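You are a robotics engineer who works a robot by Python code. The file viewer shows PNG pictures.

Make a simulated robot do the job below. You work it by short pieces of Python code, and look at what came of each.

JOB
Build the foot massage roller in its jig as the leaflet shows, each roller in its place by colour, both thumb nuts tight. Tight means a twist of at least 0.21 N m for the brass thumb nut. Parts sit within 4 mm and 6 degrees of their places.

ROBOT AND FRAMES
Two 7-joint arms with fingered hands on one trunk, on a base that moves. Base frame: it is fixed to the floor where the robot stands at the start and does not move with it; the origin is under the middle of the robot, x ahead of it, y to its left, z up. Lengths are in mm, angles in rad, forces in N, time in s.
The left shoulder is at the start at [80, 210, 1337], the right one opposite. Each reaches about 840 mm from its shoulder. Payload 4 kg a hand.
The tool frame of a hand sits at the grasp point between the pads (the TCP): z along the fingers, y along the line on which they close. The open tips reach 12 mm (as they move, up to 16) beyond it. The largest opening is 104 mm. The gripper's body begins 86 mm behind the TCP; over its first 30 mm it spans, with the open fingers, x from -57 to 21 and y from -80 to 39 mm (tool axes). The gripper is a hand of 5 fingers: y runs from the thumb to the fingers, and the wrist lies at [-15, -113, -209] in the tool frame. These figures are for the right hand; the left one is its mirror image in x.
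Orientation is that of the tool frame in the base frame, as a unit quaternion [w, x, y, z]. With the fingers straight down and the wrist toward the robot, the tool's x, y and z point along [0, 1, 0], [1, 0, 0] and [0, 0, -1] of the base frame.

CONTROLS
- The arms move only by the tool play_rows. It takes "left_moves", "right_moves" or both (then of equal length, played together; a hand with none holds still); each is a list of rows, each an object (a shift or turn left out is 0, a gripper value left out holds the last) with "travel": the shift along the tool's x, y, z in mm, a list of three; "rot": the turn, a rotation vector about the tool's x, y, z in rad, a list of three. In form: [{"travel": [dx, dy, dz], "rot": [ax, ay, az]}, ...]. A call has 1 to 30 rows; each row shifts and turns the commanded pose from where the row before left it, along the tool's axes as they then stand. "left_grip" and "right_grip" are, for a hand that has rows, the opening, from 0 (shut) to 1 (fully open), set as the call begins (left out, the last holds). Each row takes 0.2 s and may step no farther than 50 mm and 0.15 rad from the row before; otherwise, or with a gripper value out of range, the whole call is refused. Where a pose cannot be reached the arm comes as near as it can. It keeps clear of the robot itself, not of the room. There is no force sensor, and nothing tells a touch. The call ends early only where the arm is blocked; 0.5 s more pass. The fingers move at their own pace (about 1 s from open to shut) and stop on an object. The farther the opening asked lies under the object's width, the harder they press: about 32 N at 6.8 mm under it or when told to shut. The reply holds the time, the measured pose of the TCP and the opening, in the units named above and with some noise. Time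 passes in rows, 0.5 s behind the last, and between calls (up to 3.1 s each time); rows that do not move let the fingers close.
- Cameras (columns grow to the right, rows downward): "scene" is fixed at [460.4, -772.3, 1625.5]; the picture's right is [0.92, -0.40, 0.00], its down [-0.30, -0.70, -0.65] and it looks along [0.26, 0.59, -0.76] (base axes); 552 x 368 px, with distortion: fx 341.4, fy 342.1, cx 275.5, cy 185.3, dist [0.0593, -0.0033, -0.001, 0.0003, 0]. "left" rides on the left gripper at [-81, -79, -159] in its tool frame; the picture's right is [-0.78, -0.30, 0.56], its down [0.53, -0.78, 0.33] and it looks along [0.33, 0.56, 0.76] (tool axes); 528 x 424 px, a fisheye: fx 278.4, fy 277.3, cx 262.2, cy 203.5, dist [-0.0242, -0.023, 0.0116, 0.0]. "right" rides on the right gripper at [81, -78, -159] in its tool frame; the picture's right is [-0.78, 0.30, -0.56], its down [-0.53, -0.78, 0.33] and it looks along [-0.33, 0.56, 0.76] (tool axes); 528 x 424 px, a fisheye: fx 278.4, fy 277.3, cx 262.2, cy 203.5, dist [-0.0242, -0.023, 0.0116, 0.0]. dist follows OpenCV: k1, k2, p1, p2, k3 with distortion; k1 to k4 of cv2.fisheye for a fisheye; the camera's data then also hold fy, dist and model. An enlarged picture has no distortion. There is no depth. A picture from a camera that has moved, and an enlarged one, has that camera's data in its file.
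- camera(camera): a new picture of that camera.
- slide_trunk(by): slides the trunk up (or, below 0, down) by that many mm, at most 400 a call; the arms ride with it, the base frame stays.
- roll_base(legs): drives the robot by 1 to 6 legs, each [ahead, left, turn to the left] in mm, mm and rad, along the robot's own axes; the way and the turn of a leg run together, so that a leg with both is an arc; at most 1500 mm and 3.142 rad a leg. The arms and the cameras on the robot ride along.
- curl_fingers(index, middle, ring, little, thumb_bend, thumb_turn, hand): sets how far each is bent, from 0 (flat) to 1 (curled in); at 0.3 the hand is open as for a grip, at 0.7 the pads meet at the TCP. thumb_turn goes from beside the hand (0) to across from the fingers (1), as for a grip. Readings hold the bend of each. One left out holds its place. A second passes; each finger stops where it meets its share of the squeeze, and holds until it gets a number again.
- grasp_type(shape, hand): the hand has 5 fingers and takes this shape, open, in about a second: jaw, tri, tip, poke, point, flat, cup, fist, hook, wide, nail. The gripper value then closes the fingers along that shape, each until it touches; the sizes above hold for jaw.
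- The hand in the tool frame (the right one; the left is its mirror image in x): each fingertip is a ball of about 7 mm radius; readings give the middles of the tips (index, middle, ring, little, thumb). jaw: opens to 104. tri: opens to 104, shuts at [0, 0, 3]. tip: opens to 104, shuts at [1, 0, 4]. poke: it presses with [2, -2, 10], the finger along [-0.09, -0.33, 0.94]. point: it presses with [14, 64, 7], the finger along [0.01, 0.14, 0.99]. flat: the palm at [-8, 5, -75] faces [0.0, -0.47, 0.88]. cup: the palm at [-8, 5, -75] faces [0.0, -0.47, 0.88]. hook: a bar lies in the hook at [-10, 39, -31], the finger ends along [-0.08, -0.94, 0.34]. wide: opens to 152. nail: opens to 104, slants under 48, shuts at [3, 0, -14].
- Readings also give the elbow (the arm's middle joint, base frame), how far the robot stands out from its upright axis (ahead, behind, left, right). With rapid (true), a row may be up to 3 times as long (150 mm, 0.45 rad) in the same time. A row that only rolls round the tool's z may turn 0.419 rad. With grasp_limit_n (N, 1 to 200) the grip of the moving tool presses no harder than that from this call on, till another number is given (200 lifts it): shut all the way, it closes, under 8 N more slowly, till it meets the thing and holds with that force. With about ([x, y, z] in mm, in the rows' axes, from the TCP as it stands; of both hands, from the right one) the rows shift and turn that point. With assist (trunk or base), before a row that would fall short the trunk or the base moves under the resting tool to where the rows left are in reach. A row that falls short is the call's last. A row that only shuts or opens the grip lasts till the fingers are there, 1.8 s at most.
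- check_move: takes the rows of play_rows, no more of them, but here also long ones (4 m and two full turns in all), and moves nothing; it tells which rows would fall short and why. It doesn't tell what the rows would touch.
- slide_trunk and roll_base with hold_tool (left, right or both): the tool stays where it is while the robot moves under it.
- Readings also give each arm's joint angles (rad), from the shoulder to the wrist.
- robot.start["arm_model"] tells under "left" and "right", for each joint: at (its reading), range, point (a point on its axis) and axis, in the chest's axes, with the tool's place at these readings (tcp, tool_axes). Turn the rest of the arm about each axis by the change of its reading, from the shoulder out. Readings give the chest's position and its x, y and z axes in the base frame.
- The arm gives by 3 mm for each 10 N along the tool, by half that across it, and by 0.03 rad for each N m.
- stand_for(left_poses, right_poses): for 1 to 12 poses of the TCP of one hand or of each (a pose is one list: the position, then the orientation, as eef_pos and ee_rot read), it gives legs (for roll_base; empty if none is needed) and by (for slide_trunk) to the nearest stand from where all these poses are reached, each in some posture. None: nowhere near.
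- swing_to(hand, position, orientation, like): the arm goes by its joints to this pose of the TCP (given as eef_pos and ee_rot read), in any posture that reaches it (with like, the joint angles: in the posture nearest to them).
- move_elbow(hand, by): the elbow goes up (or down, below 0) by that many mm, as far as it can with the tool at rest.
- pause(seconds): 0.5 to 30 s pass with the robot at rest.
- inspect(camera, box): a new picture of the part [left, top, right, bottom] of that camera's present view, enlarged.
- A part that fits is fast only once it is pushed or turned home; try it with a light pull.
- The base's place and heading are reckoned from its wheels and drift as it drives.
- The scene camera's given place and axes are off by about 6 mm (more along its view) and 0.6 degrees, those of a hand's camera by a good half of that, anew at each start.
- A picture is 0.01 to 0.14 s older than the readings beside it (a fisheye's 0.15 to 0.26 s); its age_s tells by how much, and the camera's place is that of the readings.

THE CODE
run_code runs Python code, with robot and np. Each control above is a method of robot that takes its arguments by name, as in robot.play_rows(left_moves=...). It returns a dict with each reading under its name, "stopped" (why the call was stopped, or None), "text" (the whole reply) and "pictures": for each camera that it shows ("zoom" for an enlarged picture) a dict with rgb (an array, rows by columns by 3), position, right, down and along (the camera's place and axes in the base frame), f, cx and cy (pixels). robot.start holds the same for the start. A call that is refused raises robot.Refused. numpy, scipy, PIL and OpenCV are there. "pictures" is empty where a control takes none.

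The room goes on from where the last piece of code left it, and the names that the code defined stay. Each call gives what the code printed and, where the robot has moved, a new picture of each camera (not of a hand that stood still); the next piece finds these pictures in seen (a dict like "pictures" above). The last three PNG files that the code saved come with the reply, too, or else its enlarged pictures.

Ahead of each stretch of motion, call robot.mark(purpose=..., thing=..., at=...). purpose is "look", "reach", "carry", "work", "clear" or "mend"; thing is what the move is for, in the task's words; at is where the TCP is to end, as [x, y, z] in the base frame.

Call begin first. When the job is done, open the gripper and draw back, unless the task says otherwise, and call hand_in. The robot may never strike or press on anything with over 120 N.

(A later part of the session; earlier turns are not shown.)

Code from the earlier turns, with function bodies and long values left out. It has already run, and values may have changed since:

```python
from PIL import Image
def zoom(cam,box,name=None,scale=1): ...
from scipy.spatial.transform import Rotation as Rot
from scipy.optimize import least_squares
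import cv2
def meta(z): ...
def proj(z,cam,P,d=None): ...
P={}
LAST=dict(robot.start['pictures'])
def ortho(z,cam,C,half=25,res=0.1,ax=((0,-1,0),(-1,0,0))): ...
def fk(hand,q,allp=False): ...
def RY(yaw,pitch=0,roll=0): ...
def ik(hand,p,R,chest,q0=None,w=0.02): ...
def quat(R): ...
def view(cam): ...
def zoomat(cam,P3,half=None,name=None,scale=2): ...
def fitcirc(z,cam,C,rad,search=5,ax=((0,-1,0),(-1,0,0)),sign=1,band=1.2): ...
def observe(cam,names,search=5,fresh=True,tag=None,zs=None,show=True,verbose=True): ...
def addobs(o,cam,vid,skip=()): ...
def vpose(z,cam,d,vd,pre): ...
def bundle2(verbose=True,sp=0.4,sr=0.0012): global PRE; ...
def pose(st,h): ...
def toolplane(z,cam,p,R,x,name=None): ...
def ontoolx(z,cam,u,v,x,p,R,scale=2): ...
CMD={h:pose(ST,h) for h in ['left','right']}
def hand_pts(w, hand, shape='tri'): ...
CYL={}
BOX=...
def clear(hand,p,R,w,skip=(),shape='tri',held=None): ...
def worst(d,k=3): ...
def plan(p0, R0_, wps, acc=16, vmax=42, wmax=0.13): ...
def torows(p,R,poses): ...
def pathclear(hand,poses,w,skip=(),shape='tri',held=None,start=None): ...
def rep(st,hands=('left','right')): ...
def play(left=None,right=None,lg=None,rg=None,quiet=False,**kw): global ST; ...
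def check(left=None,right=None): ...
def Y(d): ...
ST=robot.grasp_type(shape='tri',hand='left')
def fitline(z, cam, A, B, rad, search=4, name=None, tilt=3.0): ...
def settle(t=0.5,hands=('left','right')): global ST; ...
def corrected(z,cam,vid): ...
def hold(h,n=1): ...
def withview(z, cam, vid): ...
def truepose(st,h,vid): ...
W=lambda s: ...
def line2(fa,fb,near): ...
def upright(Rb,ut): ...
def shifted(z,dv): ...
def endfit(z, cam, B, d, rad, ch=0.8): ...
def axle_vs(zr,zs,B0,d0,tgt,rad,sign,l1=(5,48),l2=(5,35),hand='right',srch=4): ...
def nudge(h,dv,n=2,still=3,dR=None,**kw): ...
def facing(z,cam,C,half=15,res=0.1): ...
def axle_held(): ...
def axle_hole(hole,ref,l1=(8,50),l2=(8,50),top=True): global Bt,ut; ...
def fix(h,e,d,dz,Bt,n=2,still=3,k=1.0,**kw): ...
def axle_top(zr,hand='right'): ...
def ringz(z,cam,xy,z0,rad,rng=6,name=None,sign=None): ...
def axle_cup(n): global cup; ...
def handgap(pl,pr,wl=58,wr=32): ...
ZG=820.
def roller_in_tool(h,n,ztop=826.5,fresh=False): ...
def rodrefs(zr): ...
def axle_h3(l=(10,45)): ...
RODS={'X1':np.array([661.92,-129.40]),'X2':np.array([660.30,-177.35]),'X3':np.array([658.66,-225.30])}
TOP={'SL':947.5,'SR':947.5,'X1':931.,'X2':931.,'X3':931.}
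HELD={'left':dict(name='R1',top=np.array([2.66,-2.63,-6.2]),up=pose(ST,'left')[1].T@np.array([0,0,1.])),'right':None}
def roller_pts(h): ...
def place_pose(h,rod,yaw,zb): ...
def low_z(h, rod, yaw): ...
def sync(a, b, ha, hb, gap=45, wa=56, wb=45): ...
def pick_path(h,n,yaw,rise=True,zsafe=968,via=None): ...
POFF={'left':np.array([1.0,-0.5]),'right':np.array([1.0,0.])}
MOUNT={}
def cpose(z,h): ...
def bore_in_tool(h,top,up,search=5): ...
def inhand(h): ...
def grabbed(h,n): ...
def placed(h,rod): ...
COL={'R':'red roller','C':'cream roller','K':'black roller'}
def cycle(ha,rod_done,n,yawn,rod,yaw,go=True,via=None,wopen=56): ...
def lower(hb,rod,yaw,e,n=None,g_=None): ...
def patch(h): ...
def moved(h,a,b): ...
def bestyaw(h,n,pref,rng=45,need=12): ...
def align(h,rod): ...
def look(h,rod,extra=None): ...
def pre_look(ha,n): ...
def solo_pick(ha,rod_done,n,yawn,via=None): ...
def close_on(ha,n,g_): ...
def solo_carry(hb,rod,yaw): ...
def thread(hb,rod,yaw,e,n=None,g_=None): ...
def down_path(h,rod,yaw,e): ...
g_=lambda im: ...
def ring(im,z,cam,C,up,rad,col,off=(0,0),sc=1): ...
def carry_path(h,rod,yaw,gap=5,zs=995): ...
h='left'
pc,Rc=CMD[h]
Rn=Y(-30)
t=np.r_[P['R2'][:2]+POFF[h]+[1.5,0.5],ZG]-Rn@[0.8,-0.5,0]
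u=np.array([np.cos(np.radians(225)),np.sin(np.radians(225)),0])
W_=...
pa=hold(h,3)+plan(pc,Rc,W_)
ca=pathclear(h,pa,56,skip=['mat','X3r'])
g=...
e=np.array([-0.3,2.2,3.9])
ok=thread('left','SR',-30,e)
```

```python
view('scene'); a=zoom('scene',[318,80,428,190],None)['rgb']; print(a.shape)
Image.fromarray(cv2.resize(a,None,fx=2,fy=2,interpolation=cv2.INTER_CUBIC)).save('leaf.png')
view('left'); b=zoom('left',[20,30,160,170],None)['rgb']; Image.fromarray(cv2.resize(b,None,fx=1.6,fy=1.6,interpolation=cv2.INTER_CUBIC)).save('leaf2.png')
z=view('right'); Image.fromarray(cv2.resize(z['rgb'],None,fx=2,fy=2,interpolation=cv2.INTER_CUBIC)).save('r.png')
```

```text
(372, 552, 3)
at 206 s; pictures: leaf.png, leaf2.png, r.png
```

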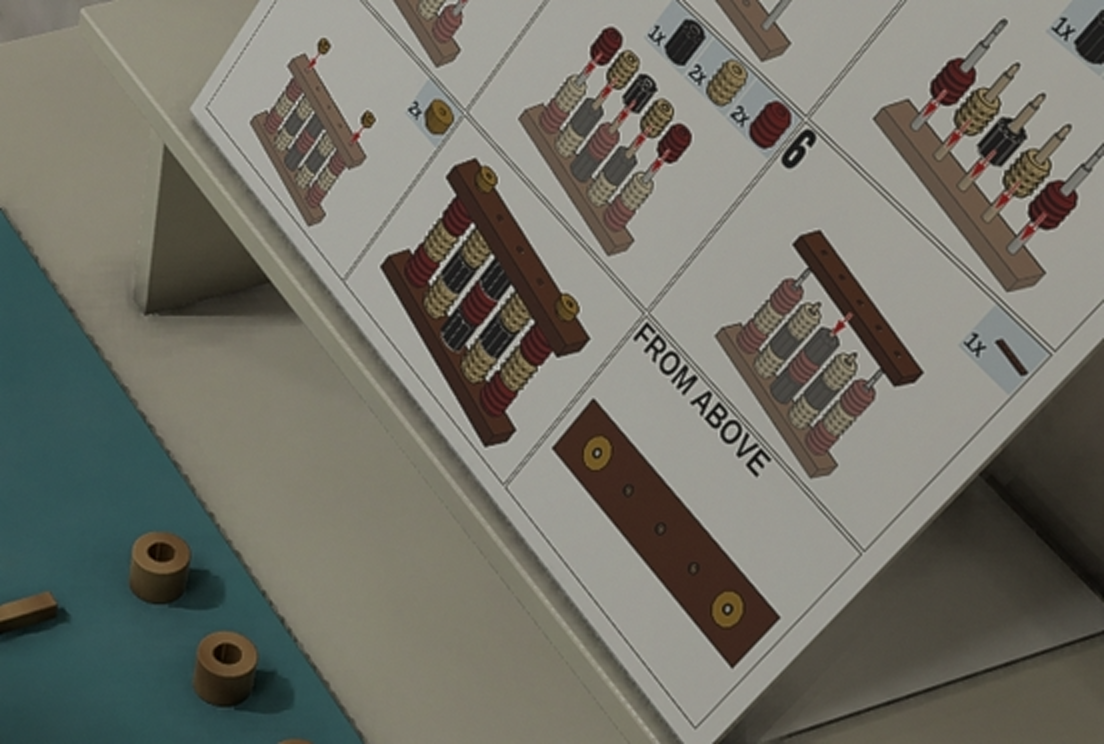

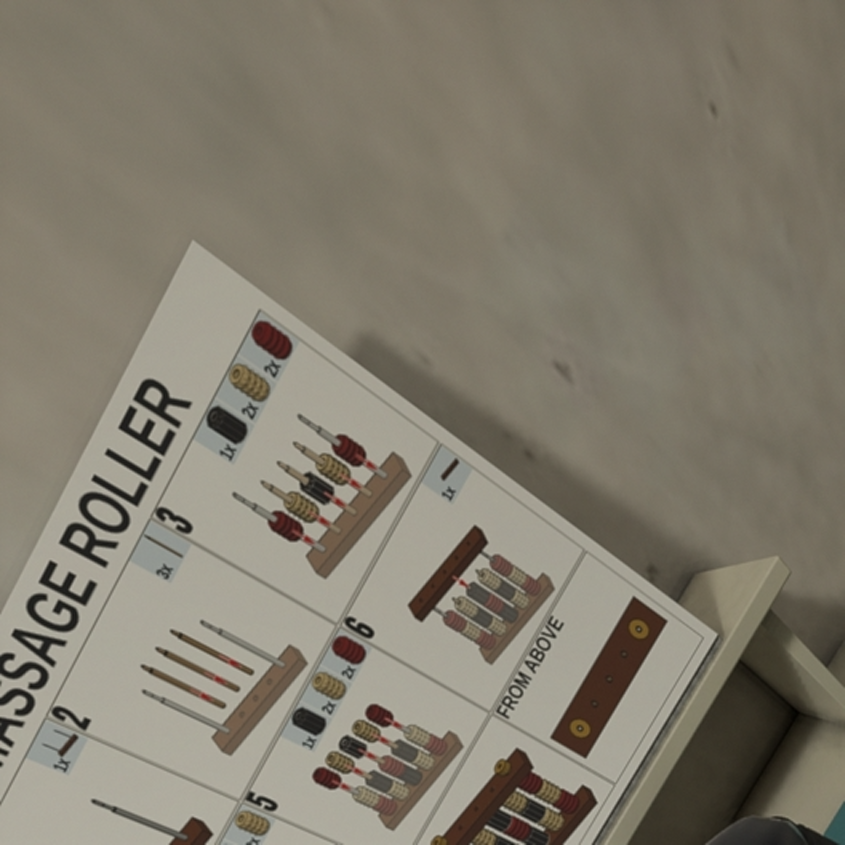

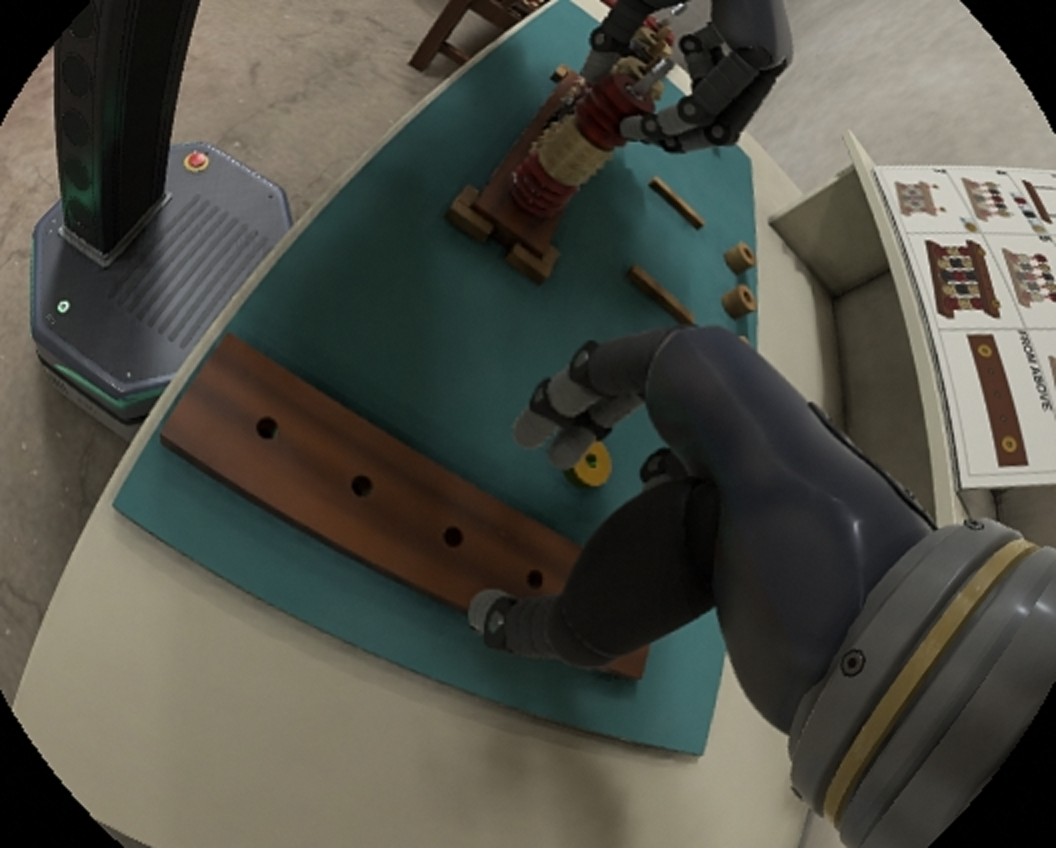

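```python
print(ST['text'])
print([k for k in ST if k!='text'])
ims=[]
for n in ['T5','T4','T3','T2']:
    z=zoomat('right',P[n],32); Pw,rr,inl,sc,vis=fitcirc(z,'right',P[n],4.8,5); p,R=cpose(z,'right'); print(n,Pw,rr,inl,'tool',(Pw-p)@R); ims.append(cv2.resize((255*(z['rgb']/255)**.6).astype(np.uint8),(400,400)))
Image.fromarray(np.hstack(ims)).save('r.png')
```

```text
t: 206.4
left_eef_pos: [658.9, -278.3, 908.9]
left_ee_rot: [-0.002, 0.867, 0.498, 0.0]
left_grip_width: 29.1
left_shape: tri
left_bend: [0.62, 0.59, 1.0, 1.0, 0.58, 1.0]
left_fingertips: [[-8.3, 18.4, 4.3], [8.3, 20.9, 3.5], [25.6, -4.2, -65.5], [37.7, -5.2, -71.4], [0.6, -26.9, 2.4]]
left_joint angles: [-0.602, 0.278, -0.377, 1.506, -0.192, -1.189, 0.494]
left_elbow: [410.0, 39.2, 1043.1]
right_eef_pos: [692.0, -505.9, 869.9]
right_ee_rot: [0.0, 0.019, 1.0, 0.001]
right_grip_width: 55.9
right_shape: tri
right_bend: [0.49, 0.48, 0.95, 0.96, 0.48, 1.0]
right_fingertips: [[9.4, 33.9, 3.9], [-8.2, 35.0, 3.8], [-24.6, -6.4, -55.9], [-37.2, -9.0, -61.5], [0.5, -35.8, 2.8]]
right_joint angles: [0.578, 0.555, 0.12, 0.983, 0.473, -1.909, -2.135]
right_elbow: [469.4, -426.1, 1070.5]
left joints allow a turn about the tool's z of: [2.618, -2.269]
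trunk travel left (down, up): [-712.0, 128.0]
robot x, y, heading: [272.8, -141.8, -0.009]
stands out: [487.0, 270.0, 298.0, 536.0]
chest position: [273.1, -141.8, 1336.1]
chest axes: [[1.0, -0.0071, -0.0022], [0.0071, 1.0, 0.0011], [0.0022, -0.0012, 1.0]]
['stopped', 't', 'left_eef_pos', 'left_ee_rot', 'left_grip_width', 'left_shape', 'left_bend', 'left_fingertips', 'left_joint angles', 'left_elbow', 'right_eef_pos', 'right_ee_rot', 'right_grip_width', 'right_shape', 'right_bend', 'right_fingertips', 'right_joint angles', 'right_elbow', "left joints allow a turn about the tool's z of", 'trunk travel left (down, up)', 'robot x, y, heading', 'stands out', 'chest position', 'chest axes', 'pictures']
T5 [ 599.44 -501.55  806.84] 4.9115947878355355 0.9722222222222222 tool [93.35  0.45 64.19]
T4 [ 647.76 -503.14  806.85] 4.878309846029001 0.9305555555555556 tool [45.01  0.61 64.29]
T3 [ 695.94 -504.72  806.83] 4.8575802772033 0.8888888888888888 tool [-3.2   0.79 64.41]
T2 [ 744.22 -506.31  806.88] 4.852664472247309 0.9305555555555556 tool [-51.5    0.95  64.48]
at 206 s; pictures: r.png
```

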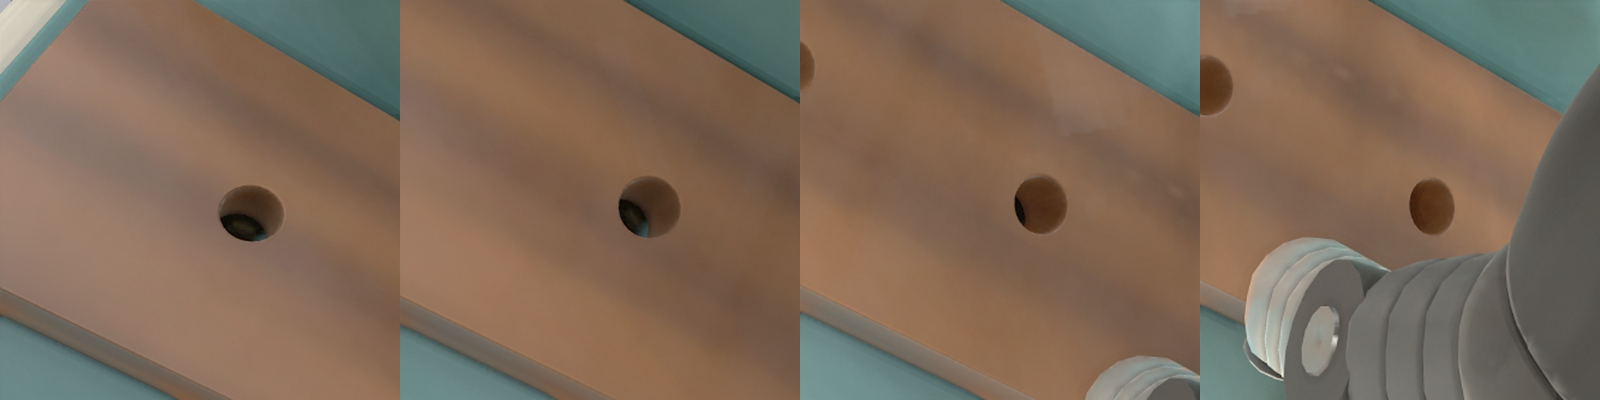

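```python
h='left'; placed(h,'SR'); pc,Rc=CMD[h]; Rn=Y(-20); ZN=804.3
t=np.r_[np.array([844.9,113.8])+POFF[h]+[0.8,0],ZN]-Rn@[0.3,-1.0,0]
W_=[(np.r_[pc[:2],980],Rc,42,14),(np.r_[pc[:2]+[85,110],978],Y(-27),42,45),(t+[-14,-14,62],Rn,40,25),(t+[0,0,25],Rn,26,10),(t,Rn,14)]
pa=hold(h,3)+plan(pc,Rc,W_)
print(pathclear(h,pa,52,skip=['SRr']),len(pa))
pr,Rr=CMD['right']; tr=np.array([pr[0]+3.0,pr[1]+0.2,803.0])
pb=plan(pr,Rr,[(np.r_[tr[:2],835],Rr,22,8),(tr,Rr,13)])
pb=[CMD['right']]*(len(pa)-len(pb)-6)+pb
print(pathclear('right',pb,80),len(pb)); check(left=pa,right=pb)
robot.mark(purpose='reach',thing='top rail',at=[float(x) for x in tr])
play(left=pa+[pa[-1]]*2,right=pb,lg=52,rg=80)
view('left');view('right')
z=zoom('left',[205,190,325,310],None); p,R=cpose(z,'left'); Pw,rr,inl,sc,vis=fitcirc(z,'left',np.r_[t[:2],806.1],4.35,7); gN=(Pw-p)@R; print('nut',gN,rr,inl,p)
z2=zoom('right',[190,180,340,330],None)
Image.fromarray(np.hstack([z['rgb'],z2['rgb']])).save('look.png')
for n in ['T5','T4']:
    z=zoomat('right',P[n]+[4,0,0],32); Pw,rr,inl,sc,vis=fitcirc(z,'right',P[n]+[4,0,0],4.8,6); p,R=cpose(z,'right'); print(n,Pw,rr,inl,'tool',(Pw-p)@R)
```

```text
[('mat', 1.8), ('N1', 7.1), ('SRt', 11.5), ('SR', 13.1)] 21
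[('mat', 0.5), ('top', 11.2), ('N2', 33.6), ('rail', 119.0)] 15
every row is in reach
left fingertips at the last pose, as now bent (base frame): [[860.0, 100.0, 800.0], [868.0, 114.0, 801.0], [851.0, 139.0, 871.0], [853.0, 150.0, 876.0], [821.0, 124.0, 802.0]]
right fingertips at the last pose, as now bent (base frame): [[686.0, -472.0, 800.0], [703.0, -471.0, 800.0], [718.0, -514.0, 860.0], [730.0, -516.0, 866.0], [692.0, -542.0, 801.0]]
left [844.5 115.1 806.3] err [-3.04  2.42  2.  ] rot err [ 3.27  2.29 -4.7 ] w 52.3 q [ 0.21  0.42  0.08  0.95  0.44 -0.89 -0.84] elb [455.0, 88.0, 1054.3]
right [ 693.6 -506.7  804.8] err [ 0.01 -2.08  1.8 ] rot err [ 2.   -0.03 -3.27] w 80.4 q [ 0.6   0.58  0.11  0.72  0.45 -1.7  -2.24] elb [472.2, -434.7, 1076.2]
t 212.0 stopped None chest [272.9, -141.6, 1336.9]
nut [-1.17  0.21 -0.9 ] 4.340023461900011 0.9722222222222222 [846.21 115.19 805.2 ]
T5 [ 598.77 -501.83  806.84] 4.865872474422358 1.0 tool [94.94 -0.05 -2.63]
T4 [ 646.53 -503.51  806.85] 4.8172426932435215 0.9027777777777778 tool [47.15  0.07 -2.59]
at 212 s; pictures: scene, right, left, look.png
```

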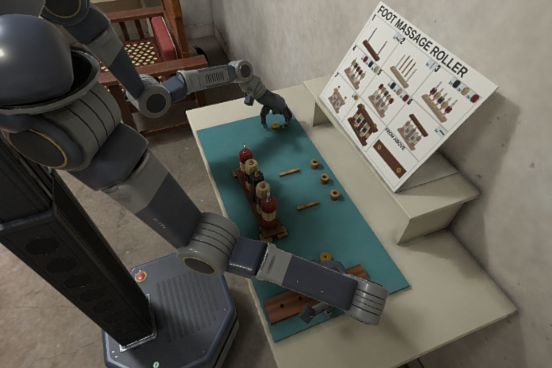

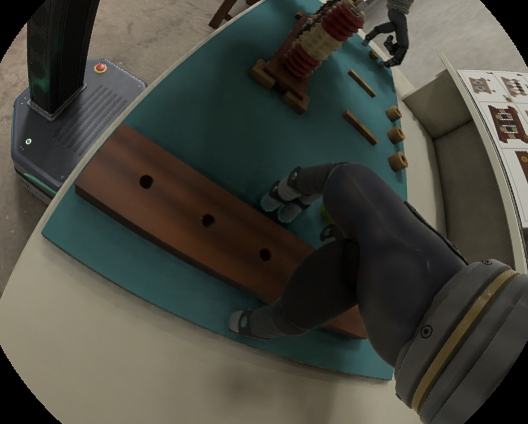

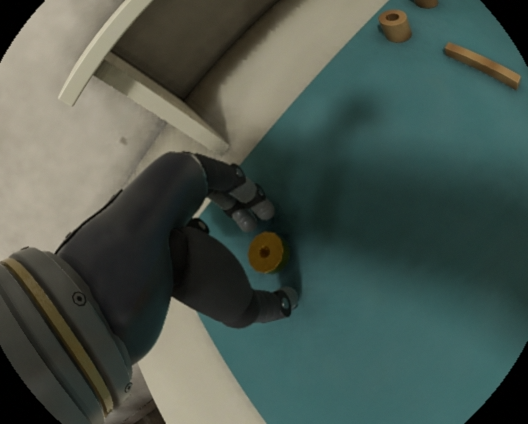

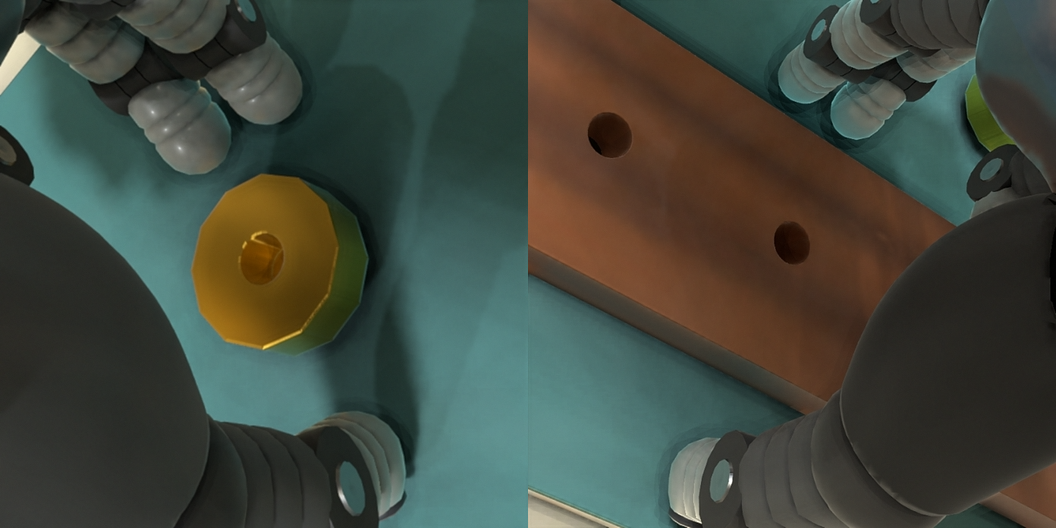

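```python
pl,Rl=CMD['left']; pr,Rr=CMD['right']
play(left=[(pl+[0,0,-1.2],Rl)]*5,right=[(pr+[0,0,-0.6],Rr)]*5,lg=0,rg=0,grasp_limit_n=14)
print(ST['left_fingertips'],ST['right_fingertips'])
view('left');view('right')
z=zoom('left',[225,210,305,290],None); p,R=cpose(z,'left'); Pw,rr,inl,sc,vis=fitcirc(z,'left',np.r_[p[:2],806.1],4.35,7); gN=(Pw-p)@R; print('nut',gN,rr,inl,p)
im=z['rgb'].copy()
for dz in (0,-15.5): ring(im,z,'left',Pw+[0,0,dz],np.array([0,0,1.]),14.8,(255,0,255))
z2=zoom('right',[190,180,340,330],None)
Image.fromarray(np.hstack([im,z2['rgb']])).save('look.png')
for n in ['T5','T4','T3']:
    z=zoomat('right',P[n]+[4,0,0],32); Pw,rr,inl,sc,vis=fitcirc(z,'right',P[n]+[4,0,0],4.8,6); p,R=cpose(z,'right'); print(n,Pw,rr,inl,'tool',(Pw-p)@R)
```

```text
left [845.  114.8 803.8] err [-2.54  2.12  0.7 ] rot err [ 4.91  3.44 -4.7 ] w 23.2 q [ 0.21  0.42  0.08  0.95  0.44 -0.88 -0.84] elb [455.0, 88.0, 1054.3]
right [ 693.6 -505.4  803.8] err [ 0.01 -0.78  1.4 ] rot err [ 2.   -0.03 -3.27] w 53.4 q [ 0.6   0.59  0.11  0.71  0.45 -1.7  -2.25] elb [471.6, -435.9, 1078.4]
t 213.5 stopped None chest [272.8, -141.6, 1336.9]
[[-8.8, 16.2, 4.3], [8.8, 18.4, 4.8], [25.2, -7.2, -56.2], [35.9, -7.8, -61.7], [0.1, -21.1, 3.4]] [[8.3, 33.3, 3.7], [-7.7, 34.0, 4.0], [-24.6, -6.4, -55.9], [-36.8, -8.5, -62.0], [-0.7, -34.9, 2.9]]
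nut [-1.02 -2.5  -1.54] 4.352066539068276 0.9444444444444444 [845.2  116.2  804.56]
T5 [ 598.18 -505.2   806.84] 4.869118041841522 1.0 tool [95.12 -3.33 -4.53]
T4 [ 645.88 -506.79  806.85] 4.814684748330446 0.9444444444444444 tool [47.38 -3.17 -4.47]
T3 [ 693.67 -508.42  806.83] 4.791839717547762 0.8333333333333334 tool [-0.43 -3.05 -4.39]
at 213 s; pictures: scene, right, left, look.png
```

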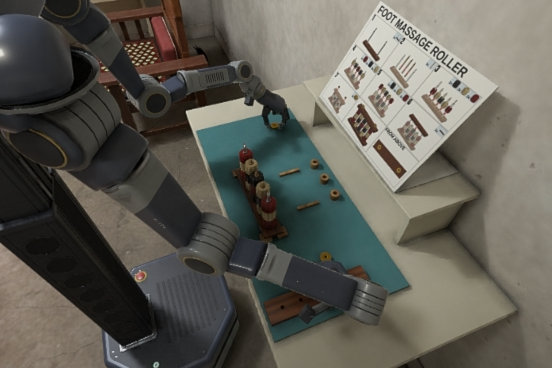

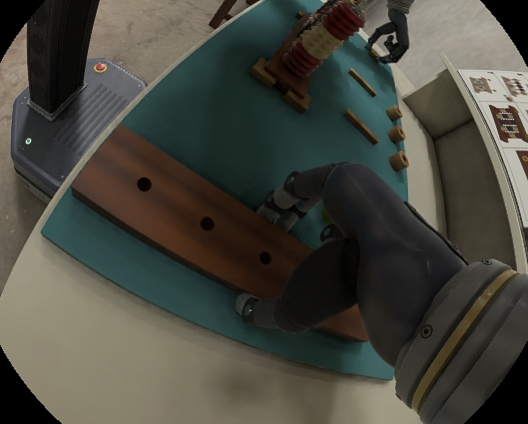

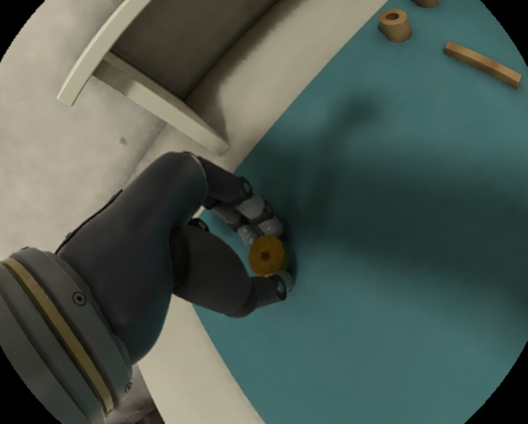

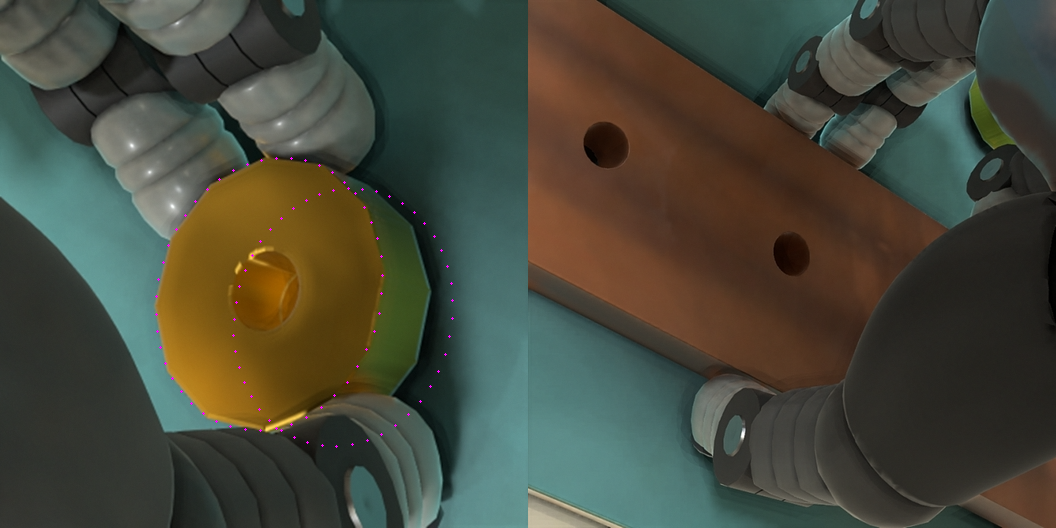

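```python
view('scene'); SC0={}; ims=[]
for k in ['SL','X1','X2','X3','SR']:
    z=zoomat('scene',np.r_[RODS[k],925],46); SC0[k]=z
    uv=proj(z,'scene',np.r_[RODS[k],928]); x0,y0=int(uv[0])-40,int(uv[1])-50
    im=cv2.resize((255*(z['rgb'][y0:y0+110,x0:x0+80]/255)**.7).astype(np.uint8),None,fx=4,fy=4,interpolation=cv2.INTER_CUBIC); im0=im.copy()
    for zz,rad in ([(947.5,3),(917.5,6)] if k[0]=='S' else [(931,2),(917,6)]): ring(im,z,'scene',np.r_[RODS[k],zz],np.array([0,0,1.]),rad,(0,255,255),(x0,y0),4)
    ims.append(np.vstack([im0,im]))
Image.fromarray(np.hstack(ims)).save('look.png')
```

```text
at 213 s; pictures: look.png
```

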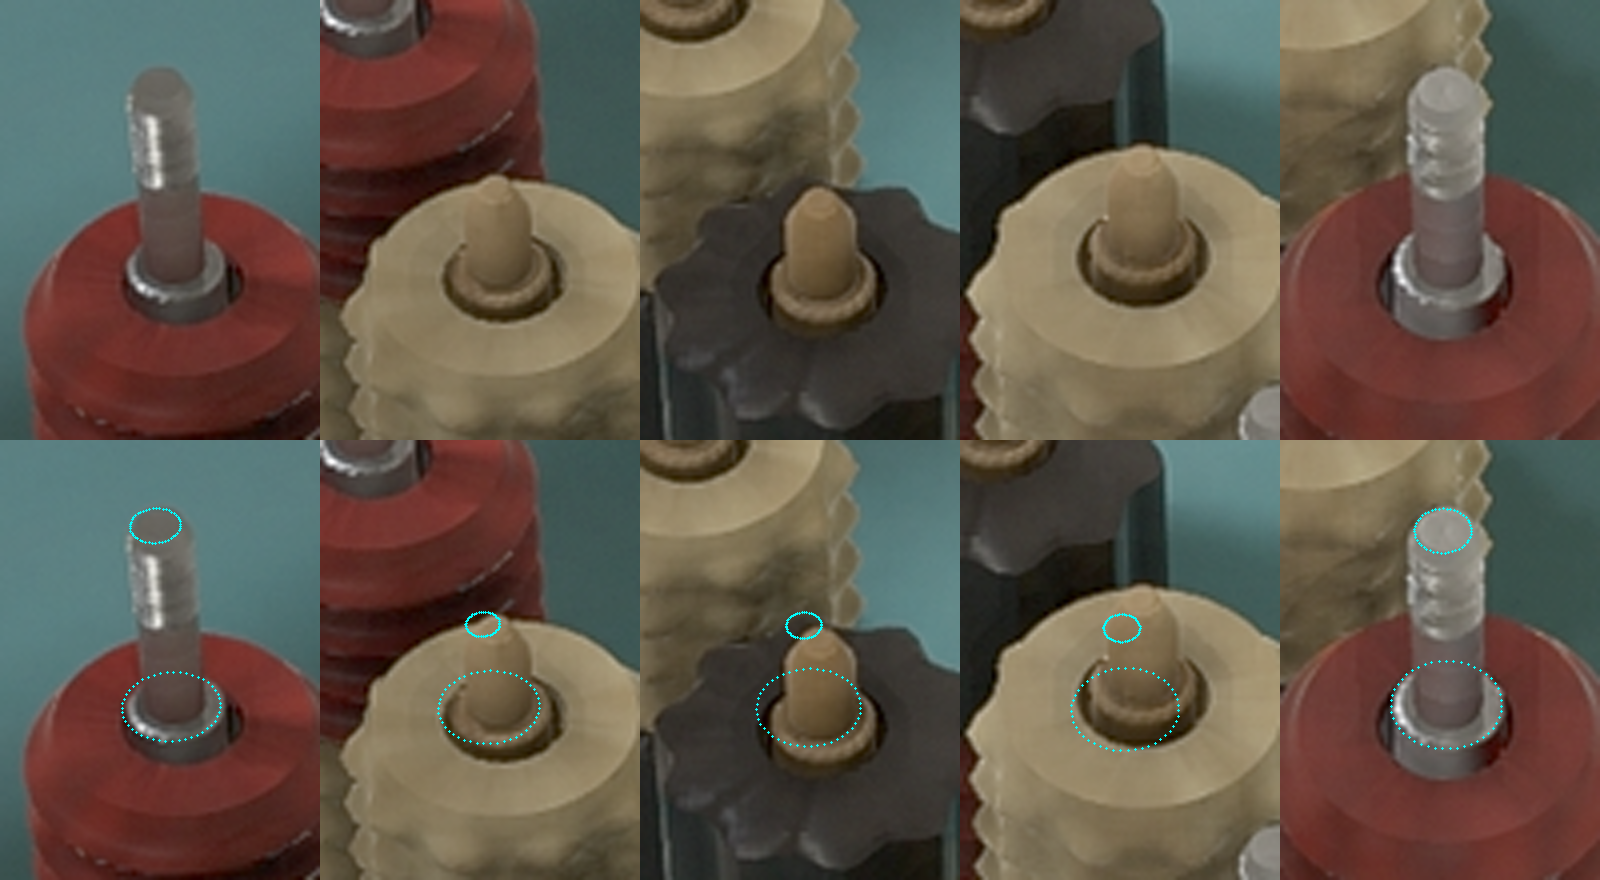

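```python
ims=[]
for n,C in [('T5',[598.2,-505.2,806.85]),('T4',[645.9,-506.8,806.85])]:
    acc=0
    for i in range(3):
        z=zoomat('right',np.array(C),24); Pw,rr,inl,sc,vis=fitcirc(z,'right',np.array(C),4.8,4)
        acc=acc+ortho(z,'right',Pw,8,0.025,((0,-1,0),(-1,0,0))).astype(float)
    im=np.clip(255*(acc/3/90)**.7,0,255).astype(np.uint8); o=np.array(z['position']); c0=(im.shape[0]-1)/2
    for d,col in [(16,(0,255,255)),(14,(255,0,255)),(12,(255,255,0))]:
        s=(o[2]-Pw[2])/(o[2]-Pw[2]+d); c=(o+(Pw-[0,0,d]-o)*s)-Pw
        for t in np.linspace(0,2*np.pi,60): cv2.circle(im,(int(c0+(-c[1]+4.8*s*np.cos(t))/.025),int(c0+(-c[0]+4.8*s*np.sin(t))/.025)),1,col,-1)
    ims.append(im)
Image.fromarray(np.hstack(ims)).save('look.png')
```

```text
at 213 s; pictures: look.png
```

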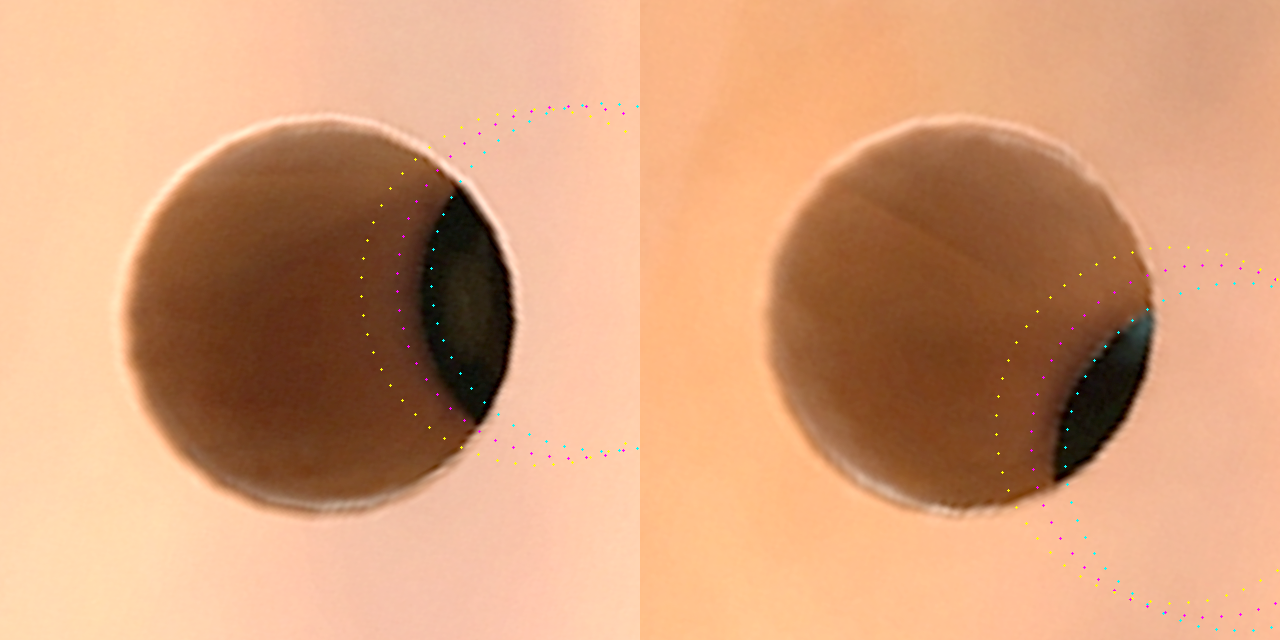

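```python
def scene_pt(k,px,py,zz):
    z=SC0[k]; uv=proj(z,'scene',np.r_[RODS[k],928]); x0,y0=int(uv[0])-40,int(uv[1])-50
    i=['SL','X1','X2','X3','SR'].index(k); u=x0+(px-320*i+.5)/4-.5; v=y0+(py+.5)/4-.5
    s=least_squares(lambda q:proj(z,'scene',np.r_[q,zz])-[u,v],RODS[k]); return s.x-RODS[k]
for k,px,py in [('SL',160,88),('X1',497,185),('X2',820,197),('X3',1143,156),('SR',1446,90)]: print(k,scene_pt(k,px,py,TOP[k]))
h='left'; HELD[h]=dict(name='N1',top=np.array([-1.0,-2.6,-2.0]),up=np.array([0,0,-1.])); CYL.pop('N1')
def nut_pts(h):
    H=HELD[h]; th=np.linspace(0,2*np.pi,16,endpoint=False)
    pts=[H['top']+[r*np.cos(t),r*np.sin(t),dz] for t in th for r,dz in ((13,2),(13,8),(7,13.6))]
    return np.array(pts),np.full(len(pts),2.)
pc,Rc=CMD[h]; tipX3=RODS['X3']+[3.2,3.3]; d=np.array([.7,.714,0])
t=np.r_[tipX3,0]+d*(18.7+0.5)-Rc@np.r_[HELD[h]['top'][:2],0]+[1.8,-1.2,931]
pa=plan(pc,Rc,[(pc+[-8,-8,55],Rc,36,25),(t+d*75+[0,0,14],Rc,42,40),(t+d*20,Rc,26,12),(t,Rc,8)])
print(t,pathclear(h,pa,25,held=nut_pts(h),skip=['mat']),len(pa),min(handgap(x,CMD['right'],56,56) for x in pa))
print(worst(clear(h,t-d*5,Rc,25,held=nut_pts(h),skip=['mat']),6))
```

```text
SL [ 0.4  -0.66]
X1 [ 1.51 -0.84]
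X2 [ 1.04 -2.47]
X3 [3.94 3.34]
SR [ 0.35 -0.07]
[ 679.89 -209.44  931.  ] [('X3r', 2.5), ('X2t', 3.7), ('X2r', 4.9), ('X3t', 5.5)] 14 227.25390507266064
[('X3t', 0.7), ('X3r', 2.5), ('X3', 4.7), ('X2r', 7.8), ('X2t', 16.0), ('X2', 16.7)]
at 213 s; pictures: none, as the robot has not moved
```

```python
t=t+[0.3,0.3,0.7]
pa=plan(pc,Rc,[(pc+[-8,-8,55],Rc,36,25),(t+[70,50,14],Rc,42,40),(t+[22,8,0],Rc,26,12),(t,Rc,8)])
c=pathclear(h,pa,25,held=nut_pts(h),skip=['mat']); print(c,len(pa)); check(left=pa)
robot.mark(purpose='mend',thing='leaning axle',at=[float(x) for x in t])
play(left=pa+[pa[-1]]*3)
def tiplook(extra=True):
    view('scene'); z=zoomat('scene',np.r_[RODS['X3'],925],46); uv=proj(z,'scene',np.r_[RODS['X3'],928]); x0,y0=int(uv[0])-50,int(uv[1])-80
    im=cv2.resize((255*(z['rgb'][y0:y0+132,x0:x0+132]/255)**.7).astype(np.uint8),None,fx=4,fy=4,interpolation=cv2.INTER_CUBIC)
    for zz,rad in [(931,2),(917,6)]: ring(im,z,'scene',np.r_[RODS['X3']+[.35,-.2],zz],np.array([0,0,1.]),rad,(0,255,255),(x0,y0),4)
    view('left'); zl=zoom('left',[230,200,330,300],None)
    Image.fromarray(np.hstack([im,zl['rgb']])).save('look.png'); return z,(x0,y0),zl
zz_=tiplook()
```

```text
[('X3r', 3.2), ('X3t', 5.9), ('X2r', 6.1), ('X3', 8.1)] 15
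every row is in reach
left fingertips at the last pose, as now bent (base frame): [[690.0, -222.0, 927.0], [698.0, -206.0, 928.0], [680.0, -183.0, 988.0], [683.0, -172.0, 994.0], [658.0, -201.0, 929.0]]
left [ 679.4 -209.8  931.4] err [-0.79 -0.66 -0.3 ] rot err [ 4.91  3.44 -4.7 ] w 21.0 q [-0.5   0.19 -0.32  1.67 -0.24 -1.28  0.48] elb [390.8, 53.7, 1039.5]
t 217.2 stopped None chest [273.4, -142.8, 1335.9]
at 217 s; pictures: scene, right, left, look.png
```

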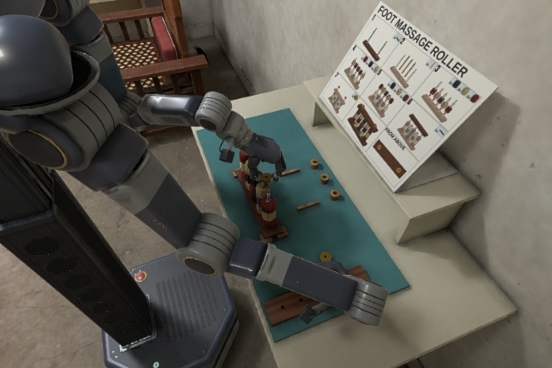

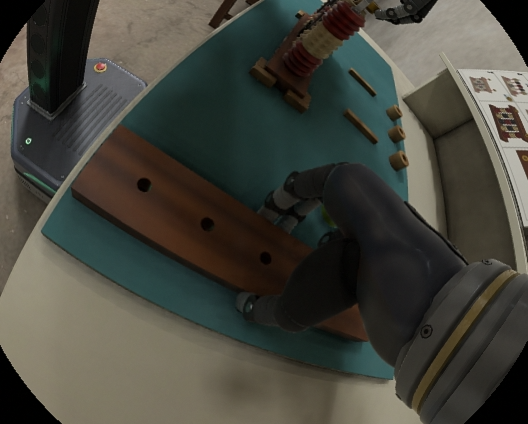

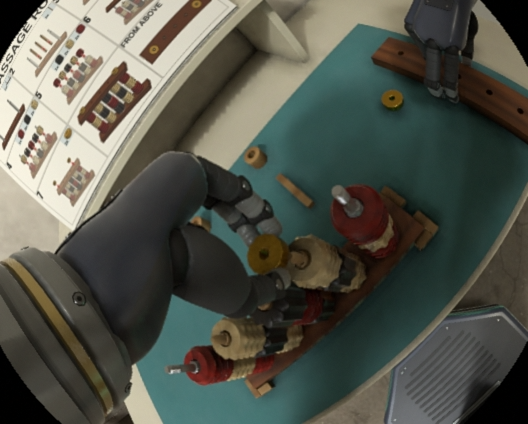

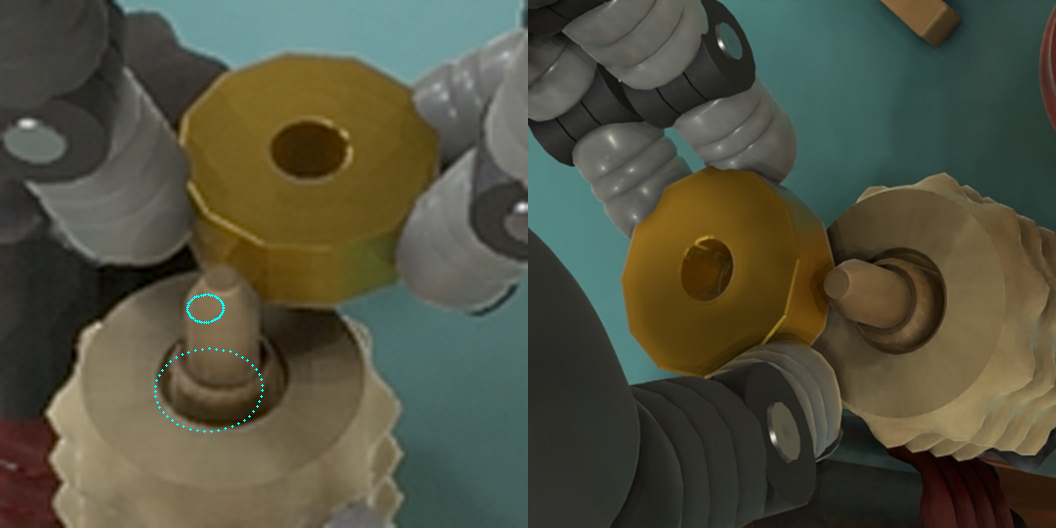

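```python
def tips_and_nut(zz_):
    zs,(x0,y0),zl=zz_
    p,R=cpose(zl,'left'); Pn,rr,inl,sc,vis=fitcirc(zl,'left',p+R@HELD['left']['top'],4.35,4); print('nut L',Pn,'tool',(Pn-p)@R,rr,inl)
    Ps,rr,inl,sc,vis=fitcirc(zs,'scene',Pn,4.35,4); print('nut S',Ps,rr,inl); return Pn,Ps
Pn,Ps=tips_and_nut(zz_)
zs,(x0,y0),zl=zz_
bp=lambda z,cam,uv,zz,g0:least_squares(lambda q:proj(z,cam,np.r_[q,zz])-uv,g0).x
print('tip S',bp(zs,'scene',[x0+221.5/4-.5,y0+279.5/4-.5],931,RODS['X3']),'tip L',bp(zl,'left',[836-528,285],931,RODS['X3']))
```

```text
nut L [ 678.42 -210.09  932.04] tool [-0.87 -1.21 -2.  ] 4.348110243309637 0.9722222222222222
nut S [ 678.15 -209.32  932.04] 4.3160889778224005 0.9861111111111112
tip S [ 662.23 -222.27] tip L [ 662.01 -221.99]
at 217 s; pictures: none, as the robot has not moved
```

```python
robot.mark(purpose='mend',thing='leaning axle',at=[float(x) for x in CMD['left'][0]+[-4.9,-4.9,0]])
nudge('left',[-4.9,-4.9,0],n=4,still=2)
zz_=tiplook(); Pn,Ps=tips_and_nut(zz_)
```

```text
left [ 674.5 -215.   933.1] err [-0.79 -0.96  1.4 ] rot err [ 4.91  3.44 -4.7 ] w 21.0 q [-0.52  0.19 -0.33  1.68 -0.25 -1.29  0.51] elb [390.8, 53.7, 1039.5]
t 218.5 stopped None chest [273.4, -142.8, 1335.9]
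nut L [ 672.81 -213.45  934.14] tool [-0.82 -1.19 -2.  ] 4.356492739831994 0.9722222222222222
nut S [ 673.   -214.24  934.14] 4.324966947028833 1.0
at 219 s; pictures: scene, left, look.png
```

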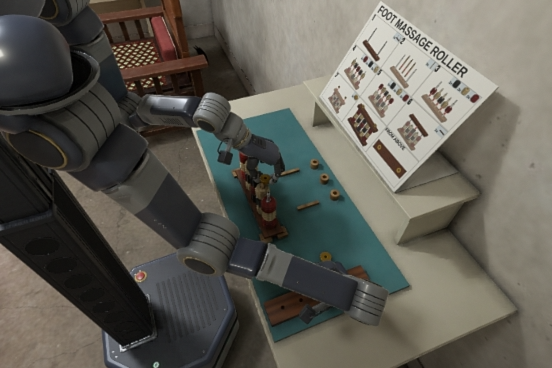

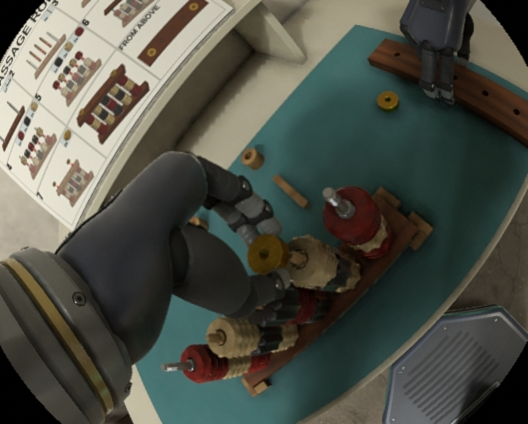

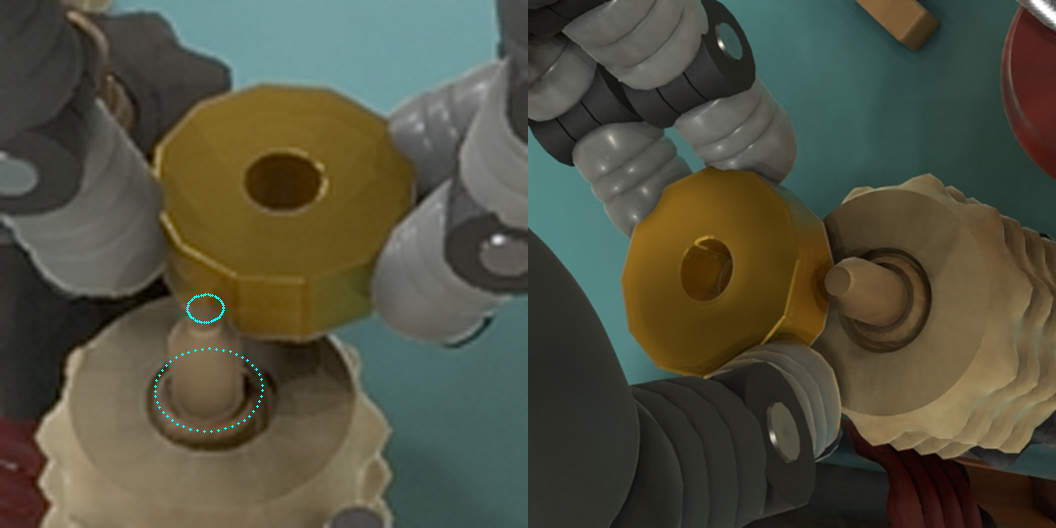

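```python
BOX.pop('top',None)
RT=dict(c=np.array([-0.84,-2.7,-3.7]),ax=np.array([1,-0.003,0.]))   # rail: top of the middle hole and its long axis in the tool frame
def rail_pts():
    pts=[RT['c']+[x,y,z] for x in np.linspace(-131.5,131.5,34) for y in (-24.5,-8,8,24.5) for z in (3,13)]
    return np.array(pts),np.full(len(pts),3.)
ROW=np.r_[RODS['SL']-RODS['SR'],0]; ROW/=np.linalg.norm(ROW); MID=(RODS['SL']+RODS['SR'])/2+[.35,-.3]
yawR=np.degrees(np.arctan2(-ROW[0],ROW[1])); print(yawR)
RR=Y(yawR)@Rot.from_rotvec([0,0,0.003]).as_matrix(); print(RR@RT['ax'],ROW)
def rail_pose(zb): return np.r_[MID,zb+16]-RR@RT['c'],RR
def seeleft(p,R,Ps):
    o=p+R@MOUNT['left'][0]; Rc=R@MOUNT['left'][1]
    z=dict(LAST['left']); z['position']=o; z['right'],z['down'],z['along']=Rc.T
    return o,[np.round(proj(z,'left',np.array(q))).tolist() for q in Ps]
Q=[np.r_[RODS[k],TOP[k]] for k in ['SL','X1','X2','X3','SR']]+[np.r_[RODS['SL'],1011],np.r_[RODS['SL'],968]]
for wp,wy in [([725,45,915],-45),([740,45,930],-60),([720,30,950],-55),([745,30,940],-70)]:
    o,uv=seeleft(np.array(wp,float),Y(wy),Q); print(wp,wy,np.round(o),uv,'gap',[round(handgap((np.array(wp,float),Y(wy)),rail_pose(zb),25,55)) for zb in (995,917)])
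```

```text
-1.946948314369669
[0.03 1.   0.  ] [0.03 1.   0.  ]
[725, 45, 915] -45 [ 612.   43. 1074.] [[377.0, 73.0], [391.0, 45.0], [396.0, 13.0], [398.0, -11.0], [395.0, -40.0], [337.0, -8.0], [367.0, 50.0]] gap [110, 83]
[740, 45, 930] -60 [ 631.   72. 1089.] [[359.0, 72.0], [362.0, 49.0], [358.0, 21.0], [354.0, 0.0], [345.0, -26.0], [322.0, 5.0], [349.0, 53.0]] gap [131, 115]
[720, 30, 950] -55 [ 609.   48. 1109.] [[356.0, 111.0], [365.0, 80.0], [365.0, 47.0], [365.0, 22.0], [359.0, -8.0], [321.0, 51.0], [347.0, 94.0]] gap [97, 88]
[745, 30, 940] -70 [ 642.   76. 1099.] [[345.0, 87.0], [342.0, 64.0], [333.0, 38.0], [326.0, 17.0], [314.0, -7.0], [306.0, 26.0], [334.0, 70.0]] gap [133, 121]
at 219 s; pictures: none, as the robot has not moved
```

```python
pl,Rl=CMD['left']; WL=(np.array([720,35,950.]),Y(-50))
pa=plan(pl,Rl,[(pl+[32,14,4],Rl,26,16),(np.array([738,-110,950.]),Y(-33),42,50),(WL[0],WL[1],42)])
pr,Rr=CMD['right']; ph,Rh=rail_pose(997)
pb=plan(pr,Rr,[(pr+[0,0,45],Rr,24,22),(np.array([682,-440,975.]),Y(48),42,60),(np.array([667,-310,ph[2]+4]),Y(10),42,50),(ph,Rh,36)],acc=12,wmax=0.12)
print(len(pa),len(pb),pathclear('left',pa,25,held=nut_pts('left'),skip=['X3t','X3']),pathclear('right',pb,55,held=rail_pts(),skip=['mat']))
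n=max(len(pa),len(pb)); A=pa+[pa[-1]]*(n-len(pa))
def railgap(L,Rp):
    pts,rs=hand_pts(25,'left'); Wl=L[0]+pts@L[1].T; q,qr=rail_pts(); Wq=Rp[0]+q@Rp[1].T
    return (np.linalg.norm(Wl[:,None]-Wq[None],axis=2)-rs[:,None]-3).min()
gp=min(min(handgap(a,b,25,55),railgap(a,b)) for a,b in zip(A,pb)); print('gap',gp); check(left=pa,right=pb)
if gp>40:
    robot.mark(purpose='carry',thing='top rail',at=[float(x) for x in ph])
    play(left=pa,right=pb+[pb[-1]]*3)
```

```text
10 20 [('X3r', 3.4), ('X2r', 8.1), ('X2t', 11.7), ('X2', 14.8)] [('SRt', 35.0), ('N2', 38.1), ('SLt', 49.7), ('X3t', 57.8)]
gap 55.520871824193605
every row is in reach
left fingertips at the last pose, as now bent (base frame): [[722.0, 17.0, 946.0], [736.0, 28.0, 946.0], [735.0, 54.0, 1015.0], [743.0, 63.0, 1021.0], [705.0, 51.0, 947.0]]
right fingertips at the last pose, as now bent (base frame): [[696.0, -170.0, 1005.0], [696.0, -188.0, 1005.0], [658.0, -202.0, 1075.0], [656.0, -214.0, 1080.0], [630.0, -176.0, 1006.0]]
left [717.5  34.7 951.2] err [-2.5 -0.3  1.2] rot err [ 0.    0.   -4.01] w 21.6 q [ 0.15  0.18  0.07  1.74  0.55 -1.59 -0.99] elb [386.8, 71.8, 1035.9]
right [ 662.8 -178.8 1008.8] err [-0.56 -1.89 -0.5 ] rot err [-5.71 -2.72  5.87] w 48.8 q [-0.36  0.13 -0.36  2.03 -0.39 -1.65  0.62] elb [370.6, -351.8, 1037.0]
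t 224.0 stopped None chest [273.3, -140.9, 1336.8]
at 224 s; pictures: scene, right, left
```

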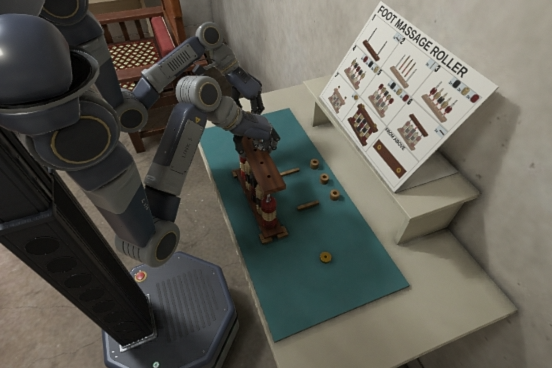

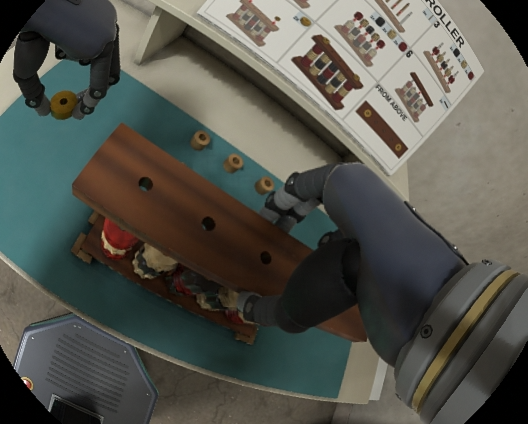

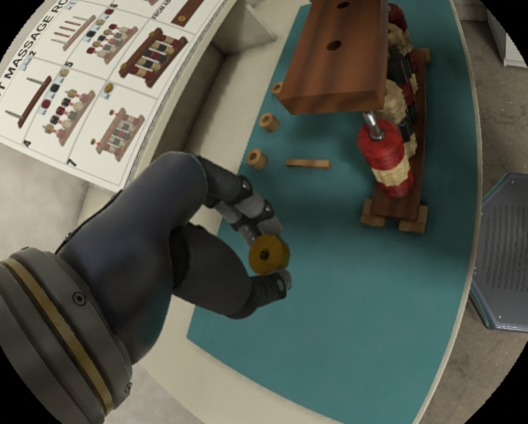

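```python
view('scene');view('left');view('right')
zs=zoomat('scene',np.r_[RODS['SR']+[0,20],975],46); zl=zoom('left',[290,10,430,150],None)
G=lambda im,g=.65:(255*(im/255.)**g).astype(np.uint8)
a=cv2.resize(G(zs['rgb'][:, 130:430]),None,fx=2.5,fy=2.5,interpolation=cv2.INTER_CUBIC); b=cv2.resize(G(zl['rgb']),(930,930),interpolation=cv2.INTER_CUBIC)
Image.fromarray(np.hstack([a,b])).save('look.png')
HR={}
for n,x in [('T5',96),('T4',48),('T3',0)]:
    p,R=cpose(LAST['right'],'right'); C=p+R@(RT['c']+x*RT['ax']); z=zoomat('right',C,32); p,R=cpose(z,'right'); C=p+R@(RT['c']+x*RT['ax'])
    Pw,rr,inl,sc,vis=fitcirc(z,'right',C,4.8,4,ax=(R[:,0],-R[:,1])); HR[n]=(Pw-p)@R; print(n,Pw,rr,inl,'tool',HR[n])
```

```text
T5 [ 664.22  -83.35 1010.68] 4.900228782140437 0.7916666666666666 tool [94.69 -2.03 -3.7 ]
T4 [ 662.55 -131.48 1011.08] 4.779106391086707 0.8472222222222222 tool [46.53 -2.15 -3.7 ]
T3 [ 660.77 -179.09 1011.47] 4.737177551588071 1.0 tool [-1.11 -2.41 -3.7 ]
at 224 s; pictures: look.png
```

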